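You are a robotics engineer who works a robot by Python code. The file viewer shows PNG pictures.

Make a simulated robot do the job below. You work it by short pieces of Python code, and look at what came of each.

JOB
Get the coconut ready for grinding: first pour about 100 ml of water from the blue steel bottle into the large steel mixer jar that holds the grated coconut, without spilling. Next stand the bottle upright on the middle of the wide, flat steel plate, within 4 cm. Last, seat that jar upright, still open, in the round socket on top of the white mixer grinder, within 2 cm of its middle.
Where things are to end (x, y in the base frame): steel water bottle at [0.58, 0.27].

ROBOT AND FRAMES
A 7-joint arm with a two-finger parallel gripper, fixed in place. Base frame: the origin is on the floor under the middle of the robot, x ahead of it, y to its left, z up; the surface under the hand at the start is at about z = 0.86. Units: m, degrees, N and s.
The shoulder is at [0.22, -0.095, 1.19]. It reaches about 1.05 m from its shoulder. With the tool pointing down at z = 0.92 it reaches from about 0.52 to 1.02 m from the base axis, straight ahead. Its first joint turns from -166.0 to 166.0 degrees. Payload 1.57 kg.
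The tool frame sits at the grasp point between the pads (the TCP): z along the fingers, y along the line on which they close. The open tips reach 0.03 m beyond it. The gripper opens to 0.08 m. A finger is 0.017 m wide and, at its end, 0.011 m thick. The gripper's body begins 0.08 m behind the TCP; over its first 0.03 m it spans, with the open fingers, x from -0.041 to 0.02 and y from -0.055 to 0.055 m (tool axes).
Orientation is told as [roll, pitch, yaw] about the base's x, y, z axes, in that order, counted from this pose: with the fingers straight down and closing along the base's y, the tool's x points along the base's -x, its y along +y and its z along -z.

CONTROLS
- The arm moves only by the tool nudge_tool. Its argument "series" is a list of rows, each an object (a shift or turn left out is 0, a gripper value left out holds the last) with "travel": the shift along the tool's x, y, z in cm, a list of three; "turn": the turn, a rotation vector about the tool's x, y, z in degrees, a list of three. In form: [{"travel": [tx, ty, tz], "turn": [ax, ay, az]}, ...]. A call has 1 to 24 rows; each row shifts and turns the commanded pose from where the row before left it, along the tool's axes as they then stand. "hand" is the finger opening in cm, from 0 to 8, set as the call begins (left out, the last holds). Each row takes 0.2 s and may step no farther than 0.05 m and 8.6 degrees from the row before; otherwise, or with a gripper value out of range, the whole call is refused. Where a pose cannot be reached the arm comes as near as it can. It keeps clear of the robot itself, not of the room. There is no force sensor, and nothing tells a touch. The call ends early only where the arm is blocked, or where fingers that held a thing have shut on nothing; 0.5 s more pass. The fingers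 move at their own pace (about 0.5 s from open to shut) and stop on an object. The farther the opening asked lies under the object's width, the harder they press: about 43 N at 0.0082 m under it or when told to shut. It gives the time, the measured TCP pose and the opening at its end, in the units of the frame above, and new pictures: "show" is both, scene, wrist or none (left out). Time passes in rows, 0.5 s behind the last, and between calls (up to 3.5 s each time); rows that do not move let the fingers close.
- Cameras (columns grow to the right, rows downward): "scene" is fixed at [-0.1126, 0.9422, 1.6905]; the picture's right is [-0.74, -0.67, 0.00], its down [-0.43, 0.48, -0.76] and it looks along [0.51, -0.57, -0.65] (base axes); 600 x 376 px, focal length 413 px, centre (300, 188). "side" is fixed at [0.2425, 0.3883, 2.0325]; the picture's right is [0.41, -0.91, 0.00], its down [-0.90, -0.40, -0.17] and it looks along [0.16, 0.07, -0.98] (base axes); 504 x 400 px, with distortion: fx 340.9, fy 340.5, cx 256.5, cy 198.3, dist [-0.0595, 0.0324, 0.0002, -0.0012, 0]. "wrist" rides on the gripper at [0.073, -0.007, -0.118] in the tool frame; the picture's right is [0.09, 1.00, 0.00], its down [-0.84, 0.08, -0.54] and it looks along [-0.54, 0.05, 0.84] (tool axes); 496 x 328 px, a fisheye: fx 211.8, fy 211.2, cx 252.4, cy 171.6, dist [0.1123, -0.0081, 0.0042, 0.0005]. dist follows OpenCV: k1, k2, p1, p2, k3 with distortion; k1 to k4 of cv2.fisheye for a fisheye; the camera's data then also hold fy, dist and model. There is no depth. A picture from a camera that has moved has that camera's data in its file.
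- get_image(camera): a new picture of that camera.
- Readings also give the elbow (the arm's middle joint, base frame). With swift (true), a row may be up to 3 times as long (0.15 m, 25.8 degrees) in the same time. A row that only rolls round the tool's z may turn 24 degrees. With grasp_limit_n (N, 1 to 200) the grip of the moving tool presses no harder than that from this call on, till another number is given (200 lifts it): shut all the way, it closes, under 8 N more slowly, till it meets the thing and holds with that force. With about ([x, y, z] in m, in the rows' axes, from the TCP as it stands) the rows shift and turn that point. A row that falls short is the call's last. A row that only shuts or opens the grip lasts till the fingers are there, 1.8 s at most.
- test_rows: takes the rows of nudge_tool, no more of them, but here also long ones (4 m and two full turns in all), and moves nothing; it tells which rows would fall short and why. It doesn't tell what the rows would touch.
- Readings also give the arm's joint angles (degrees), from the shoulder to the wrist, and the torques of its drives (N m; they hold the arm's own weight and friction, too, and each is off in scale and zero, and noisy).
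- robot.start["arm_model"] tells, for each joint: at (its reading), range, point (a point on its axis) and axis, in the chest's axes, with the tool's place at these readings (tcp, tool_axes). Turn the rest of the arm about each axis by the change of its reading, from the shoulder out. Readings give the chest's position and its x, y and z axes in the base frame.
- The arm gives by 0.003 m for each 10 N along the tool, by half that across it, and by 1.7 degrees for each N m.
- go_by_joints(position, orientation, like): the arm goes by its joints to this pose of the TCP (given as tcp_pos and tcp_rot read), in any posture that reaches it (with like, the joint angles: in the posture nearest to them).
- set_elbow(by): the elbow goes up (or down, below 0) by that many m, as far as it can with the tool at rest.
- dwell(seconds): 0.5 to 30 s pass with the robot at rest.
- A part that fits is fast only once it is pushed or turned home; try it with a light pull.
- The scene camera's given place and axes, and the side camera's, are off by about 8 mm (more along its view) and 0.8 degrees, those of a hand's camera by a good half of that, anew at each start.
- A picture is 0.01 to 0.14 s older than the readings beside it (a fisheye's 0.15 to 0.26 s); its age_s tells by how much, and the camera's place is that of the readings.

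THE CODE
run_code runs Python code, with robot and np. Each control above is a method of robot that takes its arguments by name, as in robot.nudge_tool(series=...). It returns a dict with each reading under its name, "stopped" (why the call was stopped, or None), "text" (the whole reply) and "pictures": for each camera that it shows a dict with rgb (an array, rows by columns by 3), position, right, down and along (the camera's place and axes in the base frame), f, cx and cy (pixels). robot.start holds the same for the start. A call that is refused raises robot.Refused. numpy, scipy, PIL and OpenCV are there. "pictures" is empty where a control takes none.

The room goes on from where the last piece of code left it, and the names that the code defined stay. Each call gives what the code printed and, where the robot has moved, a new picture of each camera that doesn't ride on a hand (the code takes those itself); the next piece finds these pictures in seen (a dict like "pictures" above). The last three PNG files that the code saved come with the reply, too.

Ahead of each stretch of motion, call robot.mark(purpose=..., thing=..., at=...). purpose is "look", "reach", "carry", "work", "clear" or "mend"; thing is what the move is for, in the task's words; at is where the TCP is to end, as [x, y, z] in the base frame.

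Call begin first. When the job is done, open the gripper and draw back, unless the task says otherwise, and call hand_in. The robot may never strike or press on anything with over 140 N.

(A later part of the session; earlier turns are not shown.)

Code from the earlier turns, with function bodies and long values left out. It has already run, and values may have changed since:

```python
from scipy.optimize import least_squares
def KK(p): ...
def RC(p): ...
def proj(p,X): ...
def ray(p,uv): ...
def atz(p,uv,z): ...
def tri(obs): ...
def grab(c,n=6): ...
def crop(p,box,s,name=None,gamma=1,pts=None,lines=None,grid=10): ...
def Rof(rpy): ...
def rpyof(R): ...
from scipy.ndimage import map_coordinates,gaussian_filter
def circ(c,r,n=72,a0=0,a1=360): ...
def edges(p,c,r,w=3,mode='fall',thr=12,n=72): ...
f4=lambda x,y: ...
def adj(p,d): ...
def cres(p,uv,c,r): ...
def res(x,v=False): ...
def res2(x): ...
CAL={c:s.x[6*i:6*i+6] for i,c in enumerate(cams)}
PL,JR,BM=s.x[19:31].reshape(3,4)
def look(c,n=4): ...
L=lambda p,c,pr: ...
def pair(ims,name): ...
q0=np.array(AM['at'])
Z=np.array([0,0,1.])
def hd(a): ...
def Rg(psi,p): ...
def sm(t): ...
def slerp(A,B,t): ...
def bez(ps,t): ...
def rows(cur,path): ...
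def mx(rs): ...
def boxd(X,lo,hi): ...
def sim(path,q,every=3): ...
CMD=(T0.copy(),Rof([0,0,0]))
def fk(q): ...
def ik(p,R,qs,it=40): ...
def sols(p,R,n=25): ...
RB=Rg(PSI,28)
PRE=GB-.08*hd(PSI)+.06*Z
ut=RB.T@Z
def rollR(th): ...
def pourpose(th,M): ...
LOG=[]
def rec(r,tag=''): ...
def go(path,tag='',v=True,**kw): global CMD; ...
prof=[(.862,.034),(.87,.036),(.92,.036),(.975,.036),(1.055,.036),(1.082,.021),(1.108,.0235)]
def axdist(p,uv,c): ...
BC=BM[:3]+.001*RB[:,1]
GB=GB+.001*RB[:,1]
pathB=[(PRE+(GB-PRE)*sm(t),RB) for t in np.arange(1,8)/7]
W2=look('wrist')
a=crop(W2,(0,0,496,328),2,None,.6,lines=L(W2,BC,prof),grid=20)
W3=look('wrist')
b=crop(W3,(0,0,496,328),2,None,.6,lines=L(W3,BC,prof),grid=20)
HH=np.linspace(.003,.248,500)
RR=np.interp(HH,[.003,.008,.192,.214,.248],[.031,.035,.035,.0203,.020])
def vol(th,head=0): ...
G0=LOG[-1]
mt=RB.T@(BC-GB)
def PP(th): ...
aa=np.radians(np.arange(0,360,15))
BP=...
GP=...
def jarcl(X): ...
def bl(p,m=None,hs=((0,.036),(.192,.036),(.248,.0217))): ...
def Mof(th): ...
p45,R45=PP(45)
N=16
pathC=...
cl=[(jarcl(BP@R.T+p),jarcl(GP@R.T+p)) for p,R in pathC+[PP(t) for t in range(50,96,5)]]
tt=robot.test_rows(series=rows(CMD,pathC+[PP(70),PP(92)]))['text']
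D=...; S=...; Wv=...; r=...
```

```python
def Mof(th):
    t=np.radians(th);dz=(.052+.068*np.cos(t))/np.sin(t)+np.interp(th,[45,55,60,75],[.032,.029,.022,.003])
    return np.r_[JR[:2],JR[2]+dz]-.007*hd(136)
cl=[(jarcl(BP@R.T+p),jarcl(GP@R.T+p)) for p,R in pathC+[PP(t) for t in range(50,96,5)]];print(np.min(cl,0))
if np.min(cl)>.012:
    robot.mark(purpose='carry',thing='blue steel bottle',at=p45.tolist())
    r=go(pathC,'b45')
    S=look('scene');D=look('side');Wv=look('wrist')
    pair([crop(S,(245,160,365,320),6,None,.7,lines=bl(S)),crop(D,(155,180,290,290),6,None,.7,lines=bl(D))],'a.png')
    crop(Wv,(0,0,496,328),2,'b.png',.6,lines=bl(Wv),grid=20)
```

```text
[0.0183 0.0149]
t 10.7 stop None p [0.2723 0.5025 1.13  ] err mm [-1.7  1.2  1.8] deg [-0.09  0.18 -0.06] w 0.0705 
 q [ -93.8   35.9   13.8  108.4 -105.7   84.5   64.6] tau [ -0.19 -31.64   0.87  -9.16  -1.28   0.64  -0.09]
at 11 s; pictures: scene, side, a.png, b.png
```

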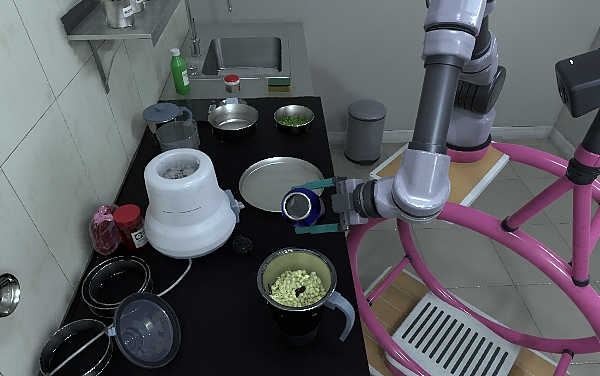

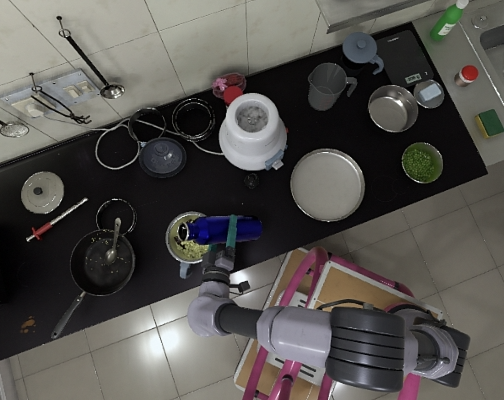

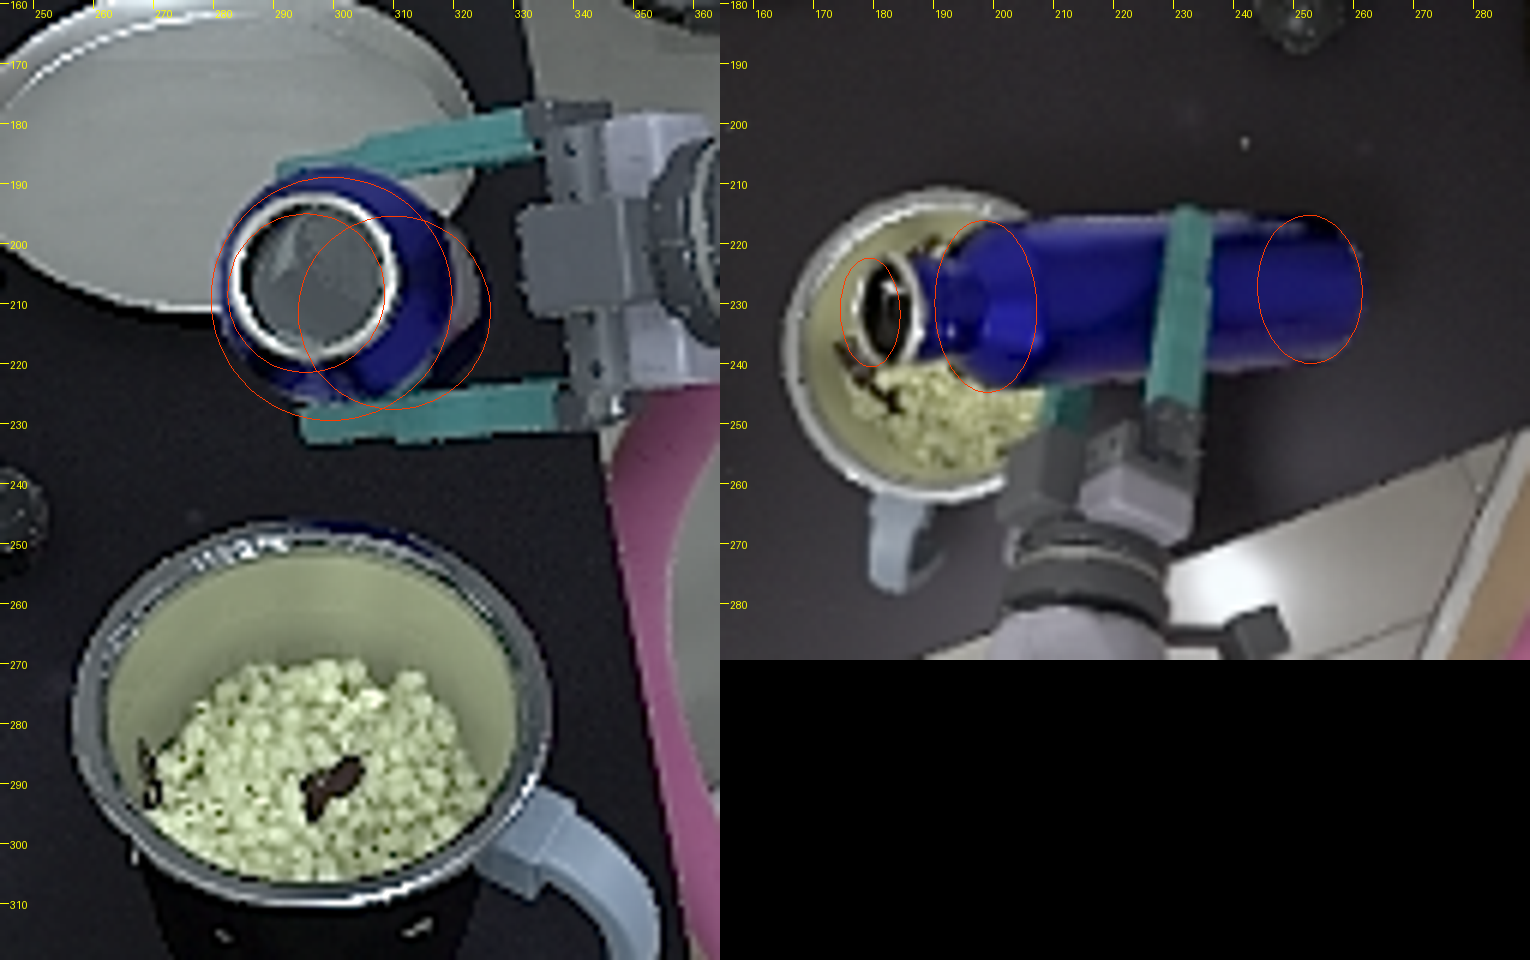

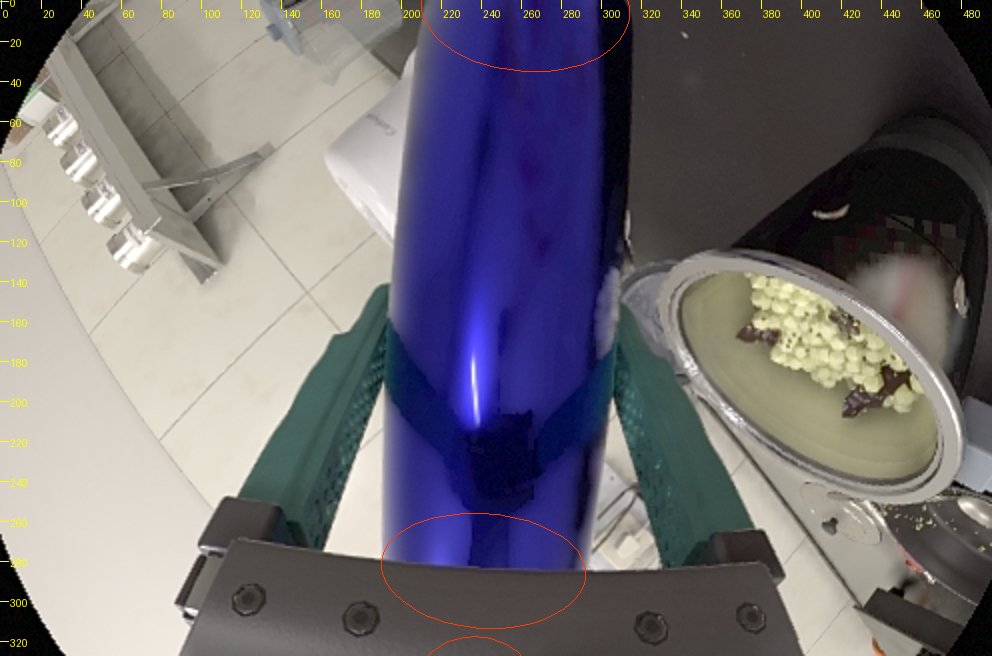

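```python
def tocam(p,m):
    q=dict(p);q['position']=m['R'].T@(p['position']-m['p'])
    for k in('right','down','along'):q[k]=m['R'].T@p[k]
    return q
WT=tocam(W3,G0)
def sil(img,w=7):
    g=gaussian_filter(img[:,:,:2].mean(2),.5);out=[]
    for v in range(5,272,5):
        for sgn,u0 in((-1,np.interp(v,[0,80,170,270],[209,199,193,192])),(1,np.interp(v,[0,80,170,270],[317,314,308,297]))):
            if 138<v<240:continue
            s_=np.arange(-w,w,.1);val=map_coordinates(g,[np.full(len(s_),v),u0+s_],order=3);dd=np.gradient(val,.1)*sgn;i=dd.argmax()
            if dd[i]>4:out.append((u0+s_[i],v,sgn))
    return np.array(out)
def fitaxis(img):
    e=sil(img);Dr=ray(WT,e[:,:2]);o=WT['position'];e1=np.array([0,1.,0]);e2=np.cross(ut,e1)
    def f(x):
        u=ut+x[0]*e1+x[1]*e2;u/=np.linalg.norm(u);c=x[2]*e1+x[3]*e2;n=np.cross(Dr,u);n/=np.linalg.norm(n,axis=1)[:,None]
        return (abs(n@(c-o))-.036)*1000
    r=least_squares(f,np.zeros(4),loss='cauchy',f_scale=.2,x_scale=.01)
    return np.r_[np.degrees(r.x[:2]),r.x[2:]*1000,np.median(abs(r.fun))],e
for w_ in(W2,W3,Wv):print(fitaxis(w_['rgb'])[0])
pair([crop(w_,(150,0,350,300),3,None,.6,pts=sil(w_['rgb'])[:,:2],grid=20) for w_ in(W3,Wv)],'a.png')
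def lever(m,X):
    a,B,pts,ax=fk(m['q']);return np.array([np.cross(X-pts[i],9.81*Z)@ax[i] for i in range(7)])
def reg(m):
    a,B,pts,ax=fk(m['q']);cols=[]
    for X,n in(((pts[1]+pts[3])/2,3),((pts[3]+pts[5])/2,4),(a-.13*B[:,2],7)):
        l=lever(m,X);l[n:]=0;cols.append(l)
    return np.array(cols).T
st=dict(q=q0,tau=np.array(robot.start['joint torques']))
EM=[st,LOG[0],LOG[1]];wt=np.array([.4,.4,.3,.3,.1,.1,.1])
A=np.vstack([reg(m)/wt[:,None] for m in EM]);b=np.concatenate([m['tau']/wt for m in EM]);th_=np.linalg.lstsq(A,b,rcond=None)[0];print(th_)
for m in [st]+LOG:print((m['tau']-reg(m)@th_).round(2))
m=LOG[-1];print('per kg',lever(m,m['p']-.02*m['R']@ut).round(2))
print(tri([(S,(296.3,205.6)),(D,(182,231))]),m['p']+m['R']@G0['R'].T@(BC-G0['p']))
tp=np.array([[sx*.0085,sy*y,.028] for sx in(-1,1) for sy in(-1,1) for y in (.0353,.045)])@m['R'].T+m['p']
pair([crop(S,(275,175,335,240),12,None,.7,pts=proj(S,tp)),crop(D,(170,205,245,255),12,None,.7,pts=proj(D,tp))],'b.png')
```

```text
[ 0.3637 -0.5223  2.1421 -2.5917  0.0979]
[ 0.2123 -0.5784  1.4396 -3.0302  0.124 ]
[-0.0641 -0.2576  1.1748 -2.7749  0.1041]
[5.1137 4.0059 0.982 ]
[-0.72 -0.54 -0.59  0.35 -0.1  -0.04  0.04]
[-0.46  0.11 -0.77 -0.5  -0.1  -0.08  0.02]
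[-0.17 -0.21 -0.53 -0.22 -0.15 -0.17  0.09]
[-0.7   0.75 -1.34 -0.3   0.23  0.24  0.05]
[-0.19 -2.9  -0.65 -1.5  -0.79  0.33 -0.09]
per kg [ 0.   -5.71 -0.57 -2.6  -1.2   0.75 -0.1 ]
(array([0.2283, 0.5772, 1.2215]), [array([-0.2, -0. ]), array([0. , 0.1])]) [0.225  0.5823 1.221 ]
at 11 s; pictures: a.png, b.png
```

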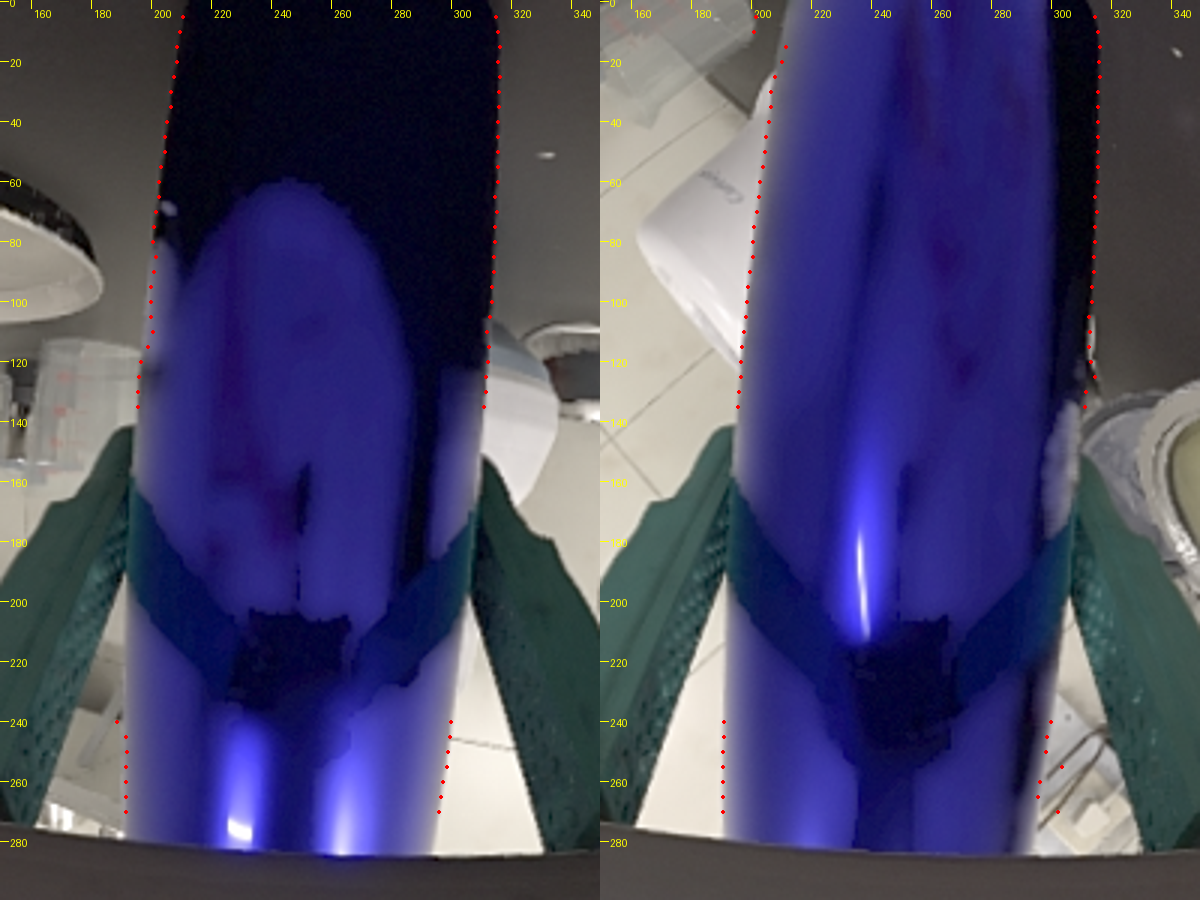

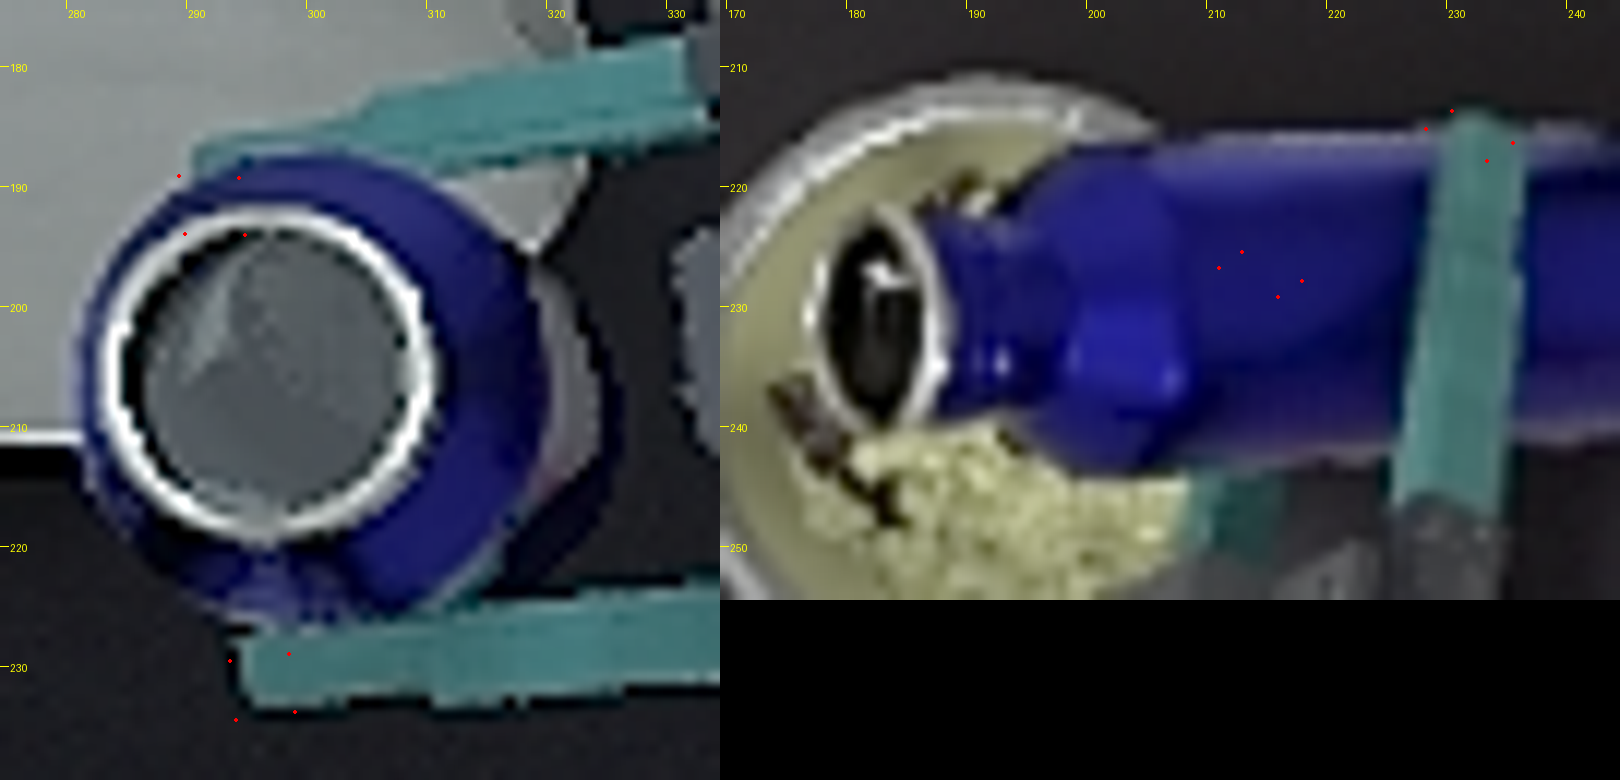

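```python
TH=45;SH=[]
def tilt(th,n,ease=True,show='scene'):
    global TH
    ts=np.arange(1,n+1)/n;path=[PP(TH+(th-TH)*(sm(t) if ease else t)) for t in ts]
    r=go(path,'tilt%.1f'%th,show=show);TH=th
    print('meas tilt',np.degrees(np.arccos((LOG[-1]['R']@ut)[2])).round(2));return r
def snap(n=2):
    global S,D,Wv
    S=look('scene',n);D=look('side',1);Wv=look('wrist',1);SH.append((TH,S,D,Wv))
    print('in grip',fitaxis(Wv['rgb'])[0])
    pair([crop(S,(255,205,340,315),9,None,.8),crop(D,(160,205,225,268),9,None,.8)],'a.png');crop(Wv,(290,100,496,328),4,'b.png',.7)
robot.mark(purpose='work',thing='pour water from the blue steel bottle into the mixer jar',at=PP(83)[0].tolist())
r=tilt(74,14);snap()
```

```text
t 13.8 stop None p [0.3113 0.4882 1.0897] err mm [ 0.1  0.3 -0.1] deg [ 0.07  0.17 -0.12] w 0.0705 
 q [ -92.8   37.9   10.   112.6 -108.3   78.9   38. ] tau [  0.14 -31.51  -0.26  -7.96  -1.2    0.85  -0.1 ]
meas tilt 74.19
in grip [-0.0565 -0.428   1.3065 -3.2212  0.2112]
at 14 s; pictures: scene, side, a.png, b.png
```

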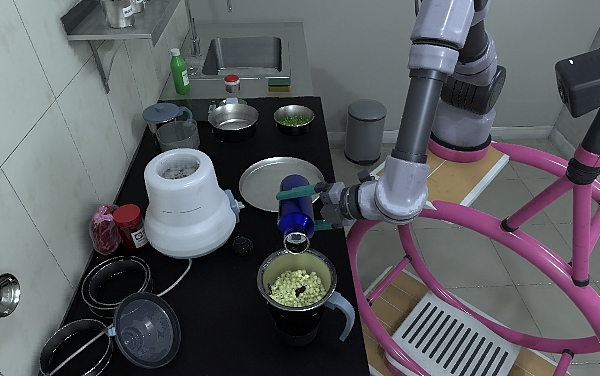

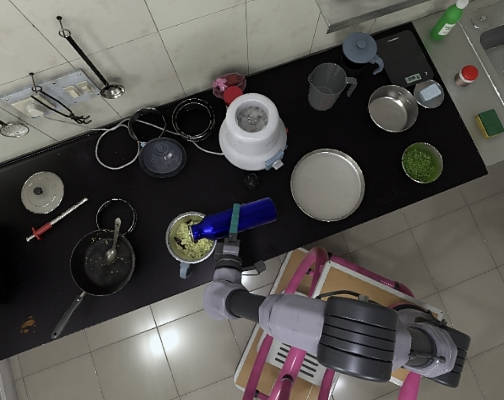

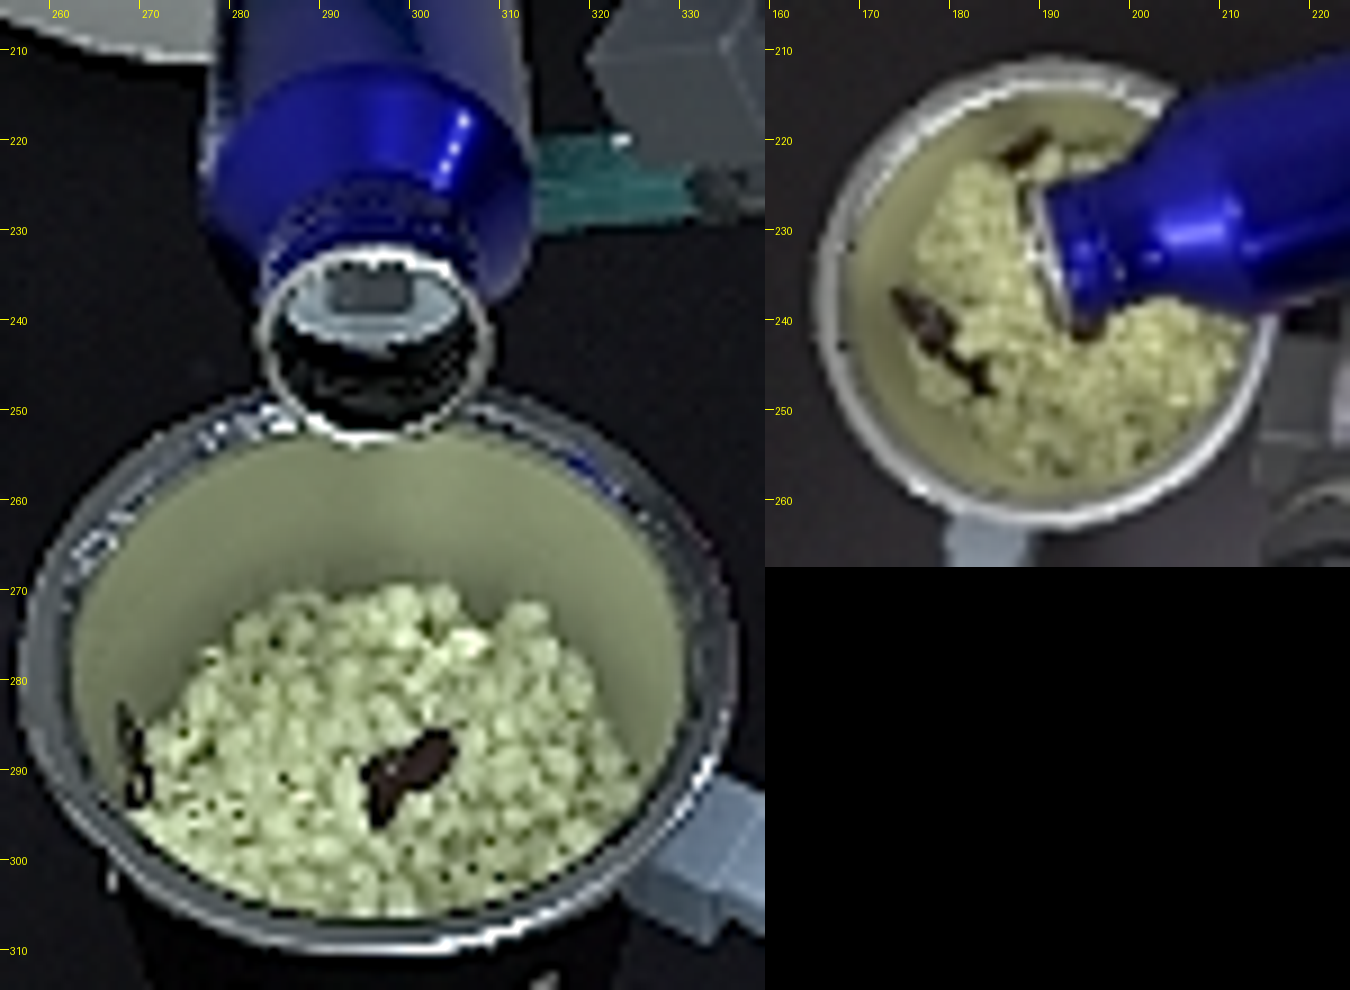

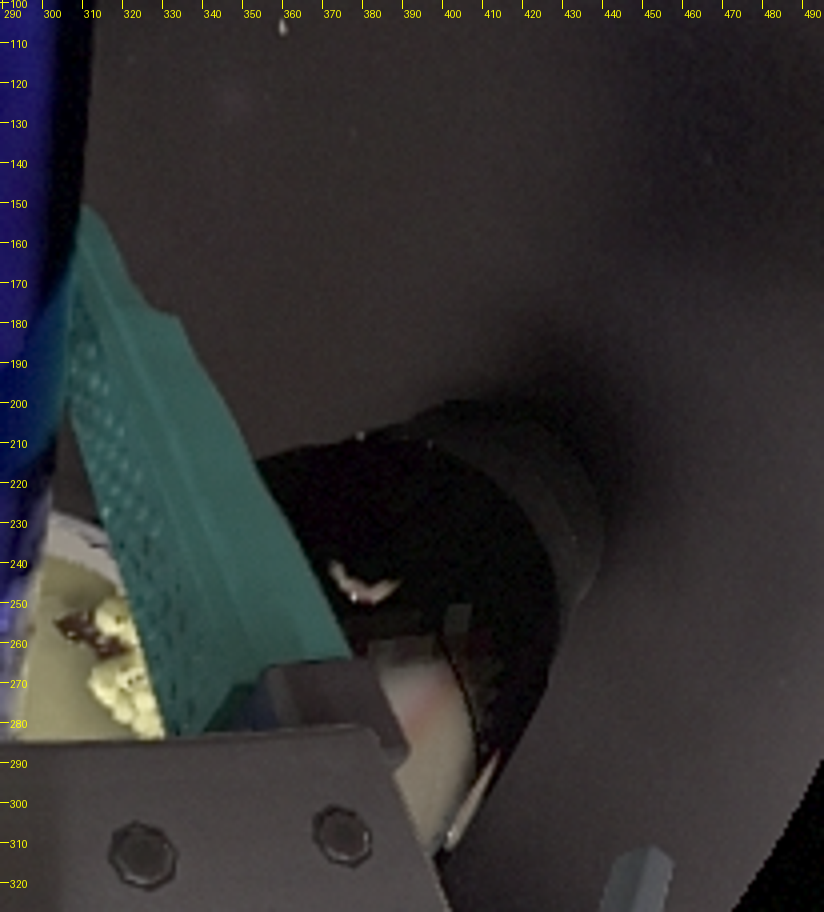

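```python
def neck(S,th,heads=(-.006,-.004,-.002,0),sc_=22):
    p,R=PP(th);M=p+R@mt;u=R@ut;e1=np.cross(Z,u);e1/=np.linalg.norm(e1);e2=np.cross(u,e1)
    a=np.linspace(0,2*np.pi,60);ring=lambda dep,r:M-dep*u+r*(np.outer(np.cos(a),e1)+np.outer(np.sin(a),e2))
    g=gaussian_filter(S['rgb'].min(2),.5);u0=proj(S,ring(0,.0215))
    best=max(((map_coordinates(g,[u0[:,1]+dy,u0[:,0]+dx],order=1).sum(),dx,dy) for dx in np.arange(-3,3,.2) for dy in np.arange(-3,3,.2)));off=np.array(best[1:])
    Ls=[u0+off,proj(S,ring(.034,.0203))[30:]+off]
    c=(proj(S,M)[0]+off).round().astype(int);print('off',off,'depth rows',[(dp,round(proj(S,M-dp*u-.02*e2)[0,1]+off[1],1)) for dp in(0,.01,.02,.03)])
    return crop(S,(c[0]-16,c[1]-14,c[0]+16,c[1]+22),sc_,None,.7,lines=Ls,grid=5)
r=tilt(77,4);snap()
pair([neck(h[1],h[0]) for h in SH[-2:]],'c.png')
```

```text
t 15.8 stop None p [0.3139 0.49   1.0915] err mm [-0.8  1.2  0.8] deg [-0.2  -0.18 -0.2 ] w 0.0705 
 q [ -92.6   37.6    9.6  112.7 -108.3   78.1   34.2] tau [ -0.83 -32.6   -0.34  -8.08  -1.16   0.87  -0.04]
meas tilt 77.0
in grip [-0.0981 -0.3133  1.2735 -3.0645  0.1697]
off [ 0.2 -3. ] depth rows [(0, np.float64(252.9)), (0.01, np.float64(249.8)), (0.02, np.float64(246.8)), (0.03, np.float64(243.8))]
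off [ 0.8 -3. ] depth rows [(0, np.float64(254.6)), (0.01, np.float64(251.3)), (0.02, np.float64(248.0)), (0.03, np.float64(244.9))]
at 16 s; pictures: scene, side, a.png, b.png, c.png
```

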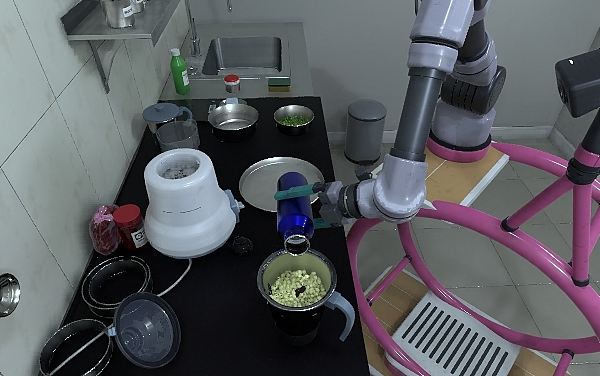

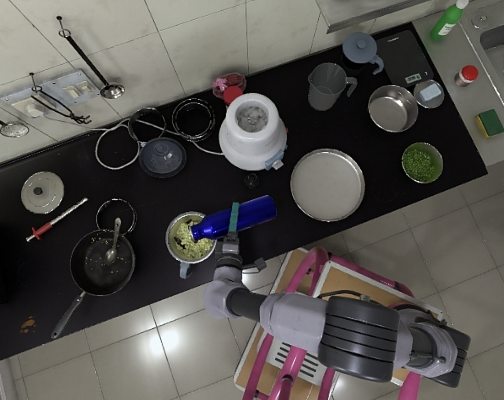

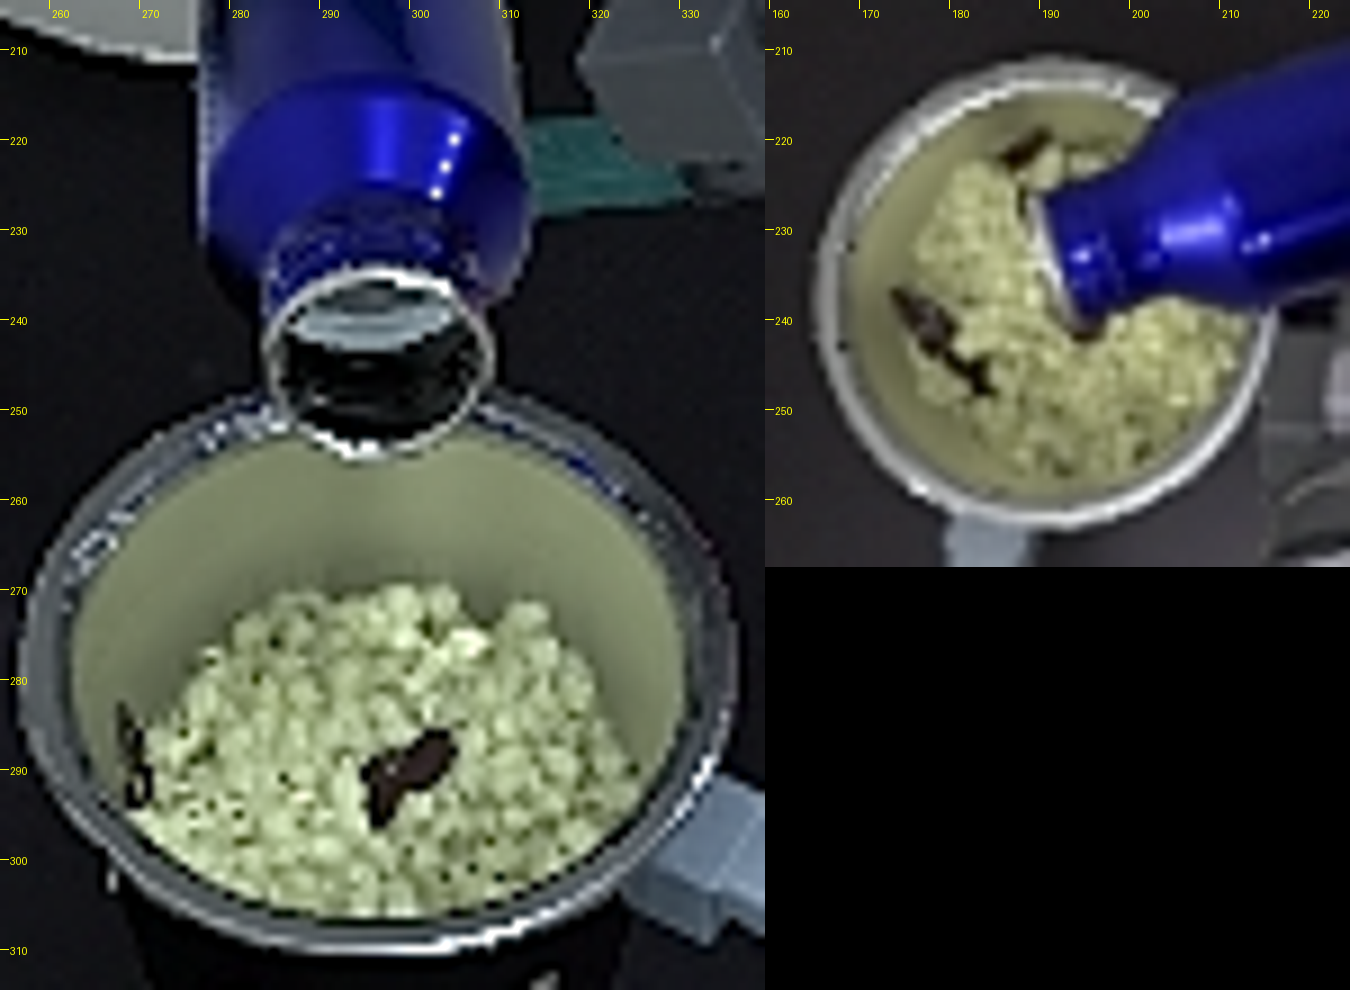

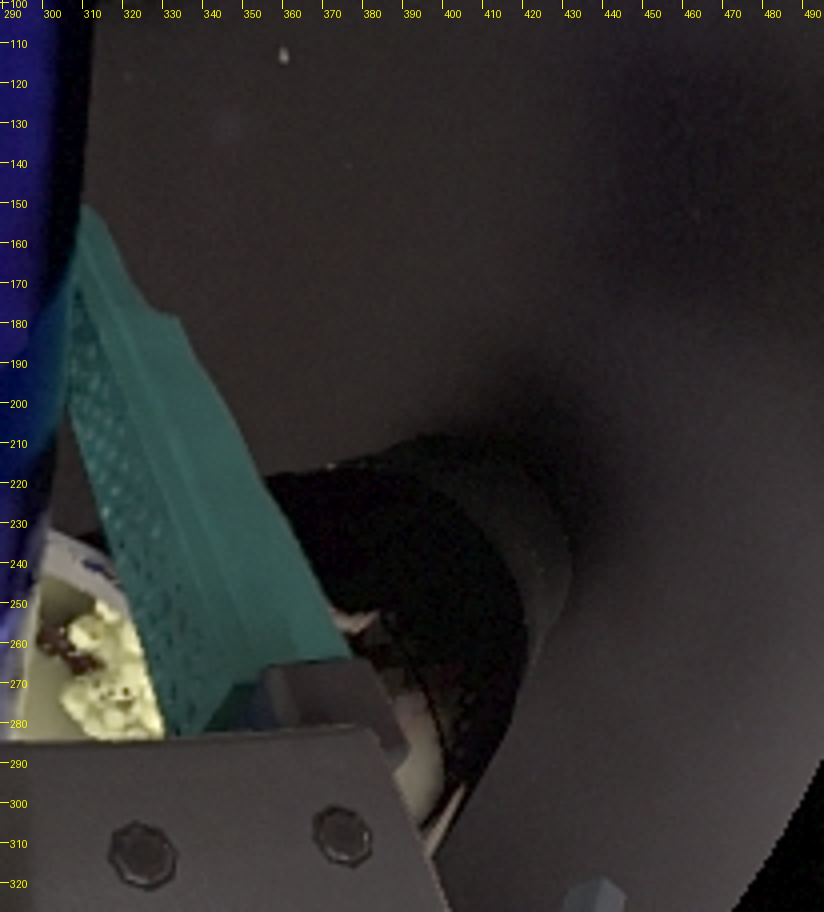

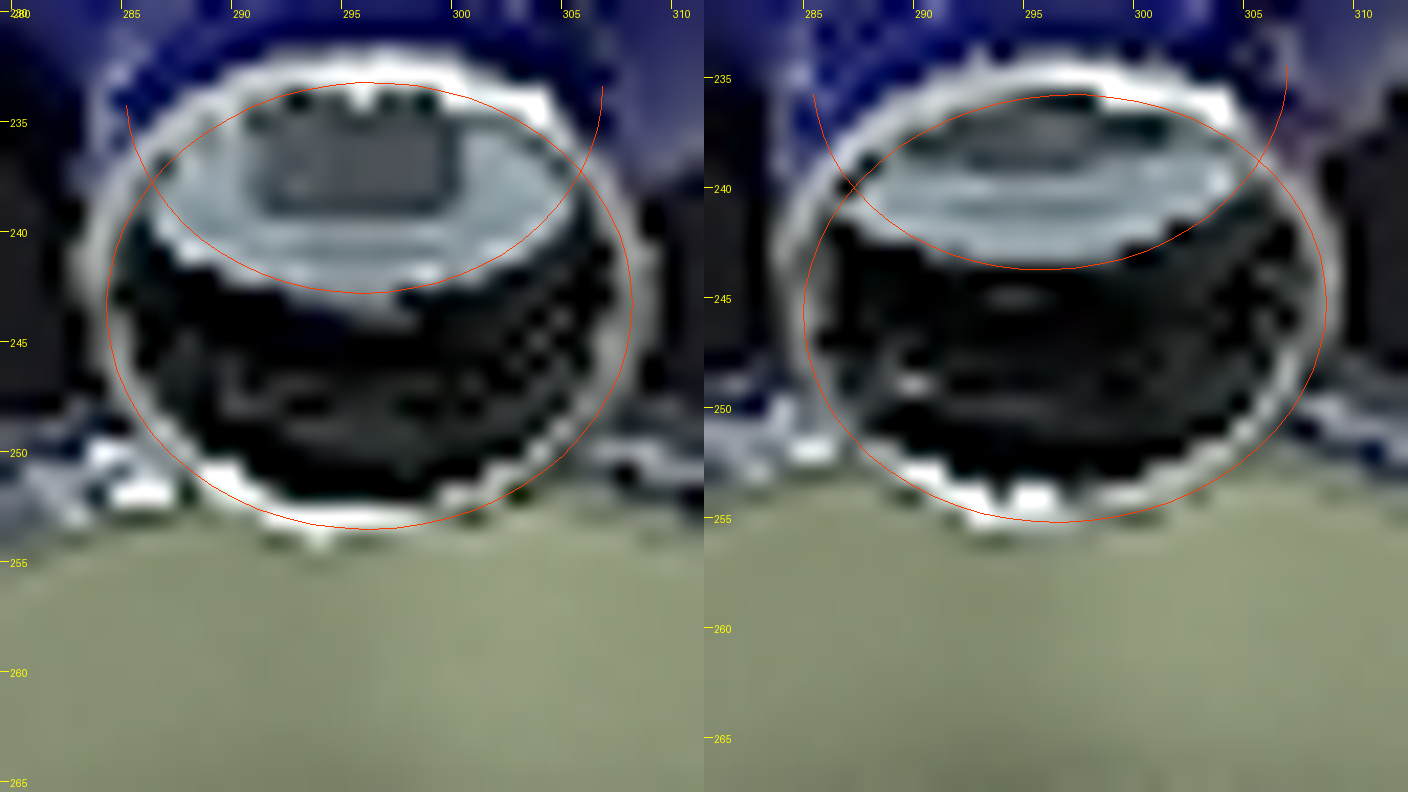

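```python
def neck(S,th,sc_=20,draw=True):
    p,R=PP(th);M=p+R@mt;u=R@ut;e1=np.cross(Z,u);e1/=np.linalg.norm(e1);e2=np.cross(u,e1)
    a=np.linspace(0,2*np.pi,60);ring=lambda dep,r:M-dep*u+r*(np.outer(np.cos(a),e1)+np.outer(np.sin(a),e2))
    g=gaussian_filter(S['rgb'].astype(float).min(2),.5);u0=proj(S,ring(0,.0222))
    best=max(((map_coordinates(g,[u0[:,1]+dy,u0[:,0]+dx],order=1).sum(),dx,dy) for dx in np.arange(-2,2,.1) for dy in np.arange(-6,1,.1)));off=np.array(best[1:])
    Ls=[proj(S,ring(.034,.0203))[30:]+off]
    c=(proj(S,M)[0]+off).round().astype(int);print(th,'off',off,'depth rows',[float(round(proj(S,M-dp*u-.02*e2)[0,1]+off[1],1)) for dp in(0,.01,.02,.03)])
    return crop(S,(c[0]-16,c[1]-14,c[0]+16,c[1]+26),sc_,None,.7,lines=Ls if draw else None,grid=5)
r=tilt(80,4);snap()
pair([neck(h[1],h[0]) for h in SH[-2:]],'c.png')
```

```text
t 17.5 stop None p [0.3176 0.4911 1.0931] err mm [-0.4  0.8 -0.1] deg [ 0.14 -0.    0.04] w 0.0705 
 q [ -92.7   37.5    9.1  112.4 -108.2   78.    30.3] tau [ -1.01 -31.77  -0.94  -8.21  -1.2    0.97  -0.04]
meas tilt 80.03
in grip [-0.2045  0.2125  1.169  -2.283   0.1764]
77 off [ 0.3 -3.7] depth rows [253.9, 250.6, 247.3, 244.2]
80 off [-0.1 -3.7] depth rows [255.0, 251.5, 248.1, 244.7]
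at 18 s; pictures: scene, side, a.png, b.png, c.png
```

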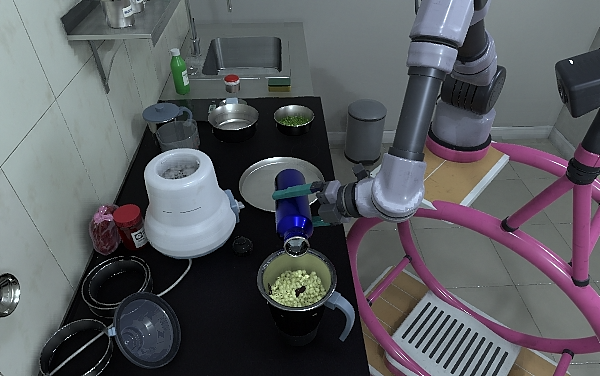

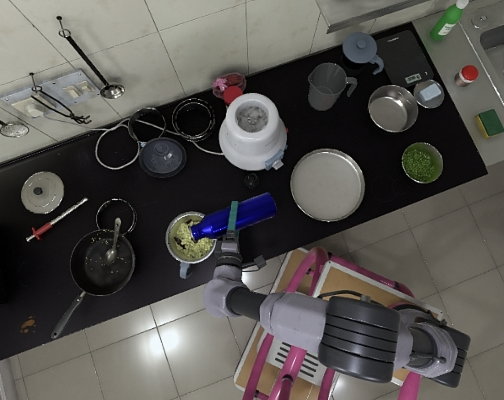

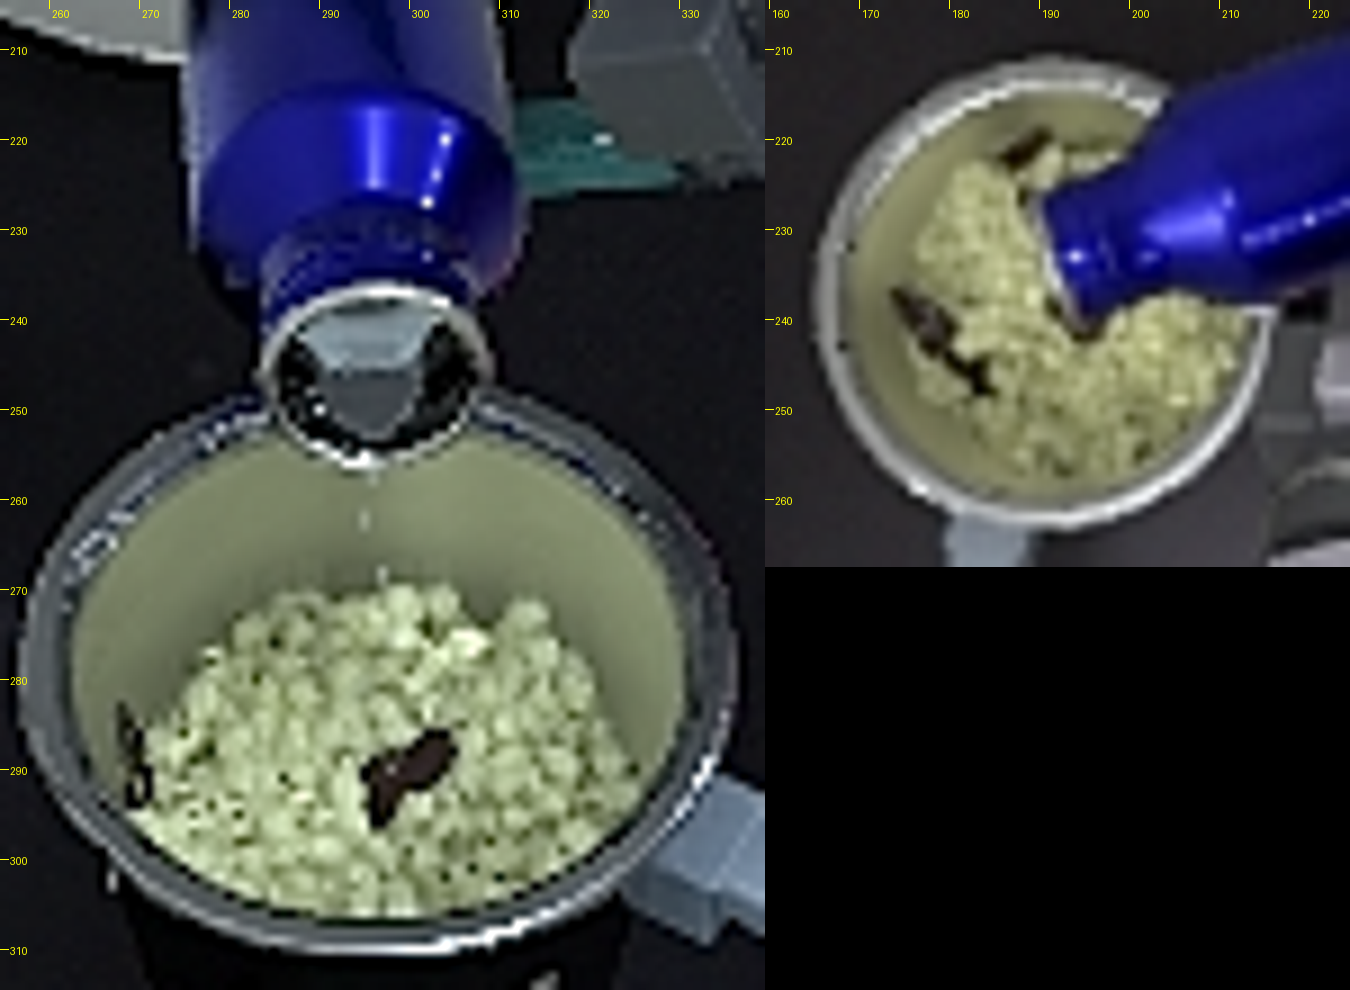

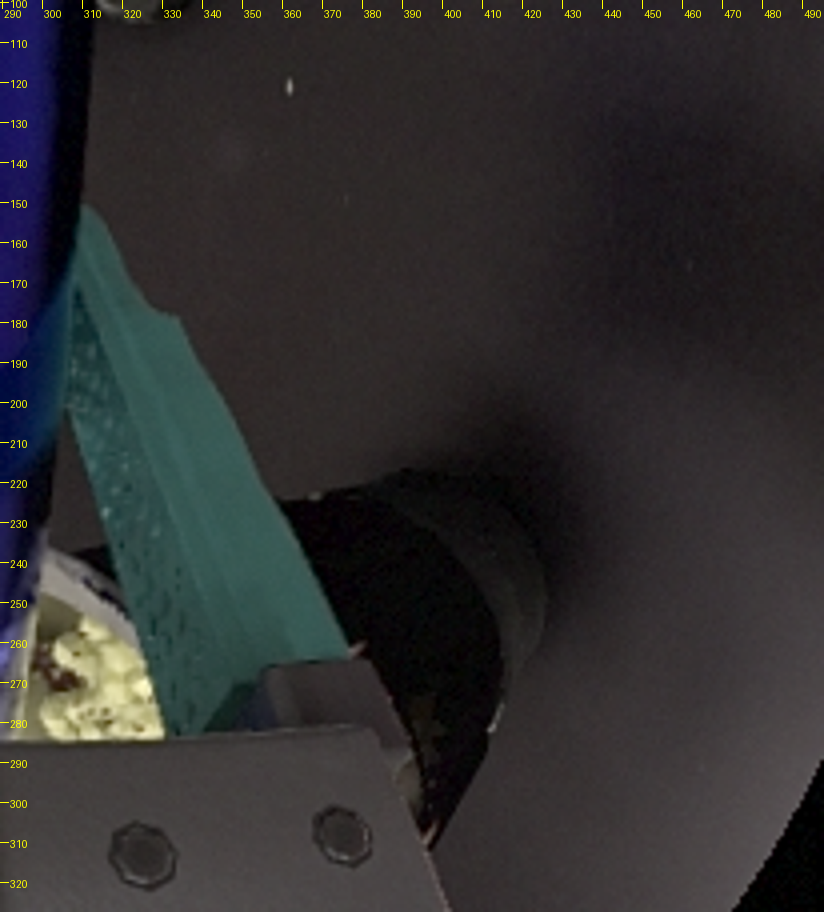

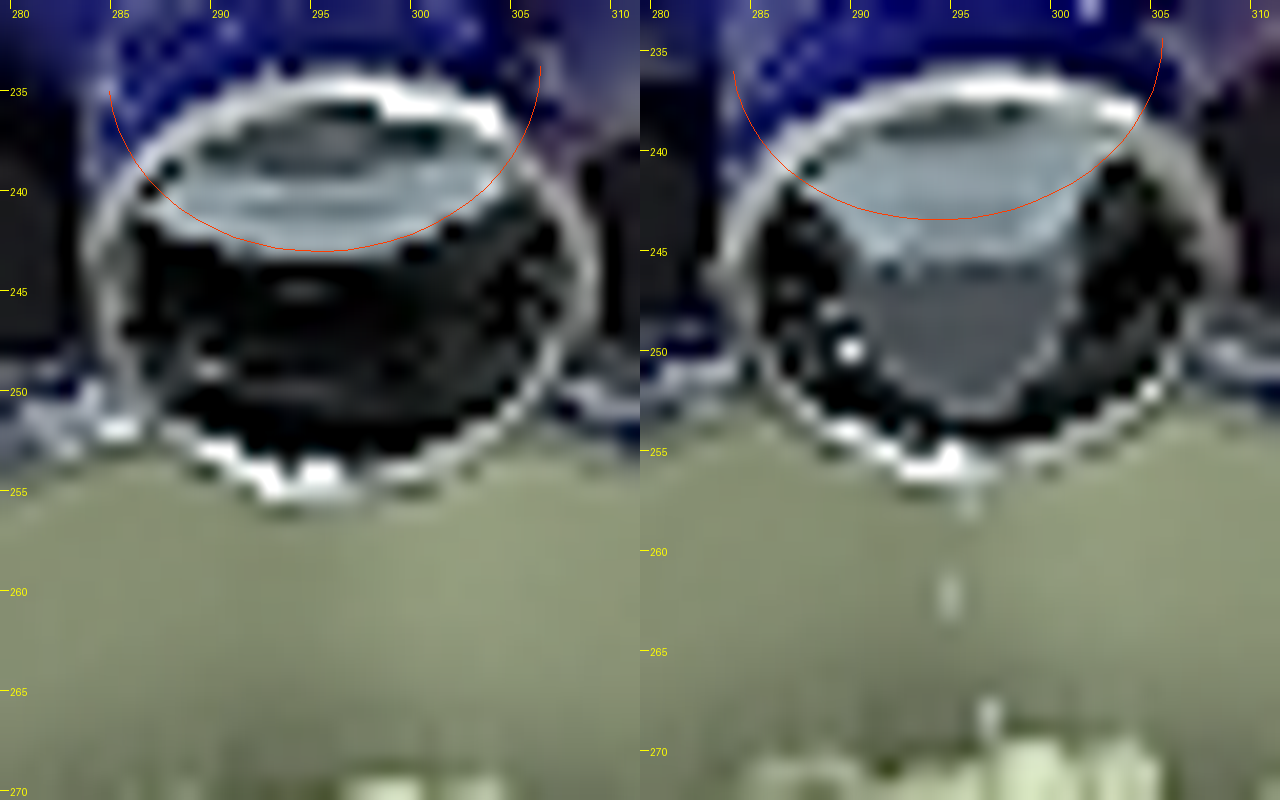

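```python
Sb=look('scene',1);FR=[(0,80,Sb)]
r=tilt(82.9,5);FR.append((r['t'],TH,adj(r['pictures']['scene'],CAL['scene'])))
for i in range(4):
    r=robot.dwell(seconds=.7);m=rec(r,'pour');print(m['t'],m['tau']);FR.append((r['t'],TH,look('scene',1)))
snap(1)
pair([neck(f[2],f[1],9,False) for f in FR],'c.png')
pair([crop(f[2],(270,225,320,315),6,None,.8) for f in FR],'b.png')
```

```text
t 19.8 stop None p [0.3201 0.4922 1.0958] err mm [-1.   0.1 -0.2] deg [-0.14  0.14  0.29] w 0.0705 
 q [ -92.6   37.3    8.8  112.2 -107.8   77.5   26.5] tau [ -0.01 -31.85  -0.28  -9.1   -1.15   0.91  -0.11]
meas tilt 82.68
20.6 [ -0.43 -32.33  -0.43  -8.54  -1.15   0.85  -0.02]
21.5 [ -0.4  -31.89  -0.1   -8.63  -1.12   0.83  -0.07]
22.4 [ -0.47 -31.95  -0.3   -8.79  -1.15   0.87  -0.03]
23.3 [ -0.64 -31.96  -0.18  -8.67  -1.11   0.87  -0.09]
in grip [-0.1365 -0.1925  1.2578 -2.7235  0.1511]
80 off [-0.1 -3.7] depth rows [255.0, 251.5, 248.1, 244.7]
82.9 off [-0.1 -4.2] depth rows [255.5, 251.8, 248.2, 244.6]
82.9 off [-0.2 -4.3] depth rows [255.4, 251.7, 248.1, 244.5]
82.9 off [-0.1 -4.3] depth rows [255.4, 251.7, 248.1, 244.5]
82.9 off [-0.2 -4.3] depth rows [255.4, 251.7, 248.1, 244.5]
82.9 off [-0.1 -4.3] depth rows [255.4, 251.7, 248.1, 244.5]
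at 24 s; pictures: scene, side, a.png, c.png, b.png
```

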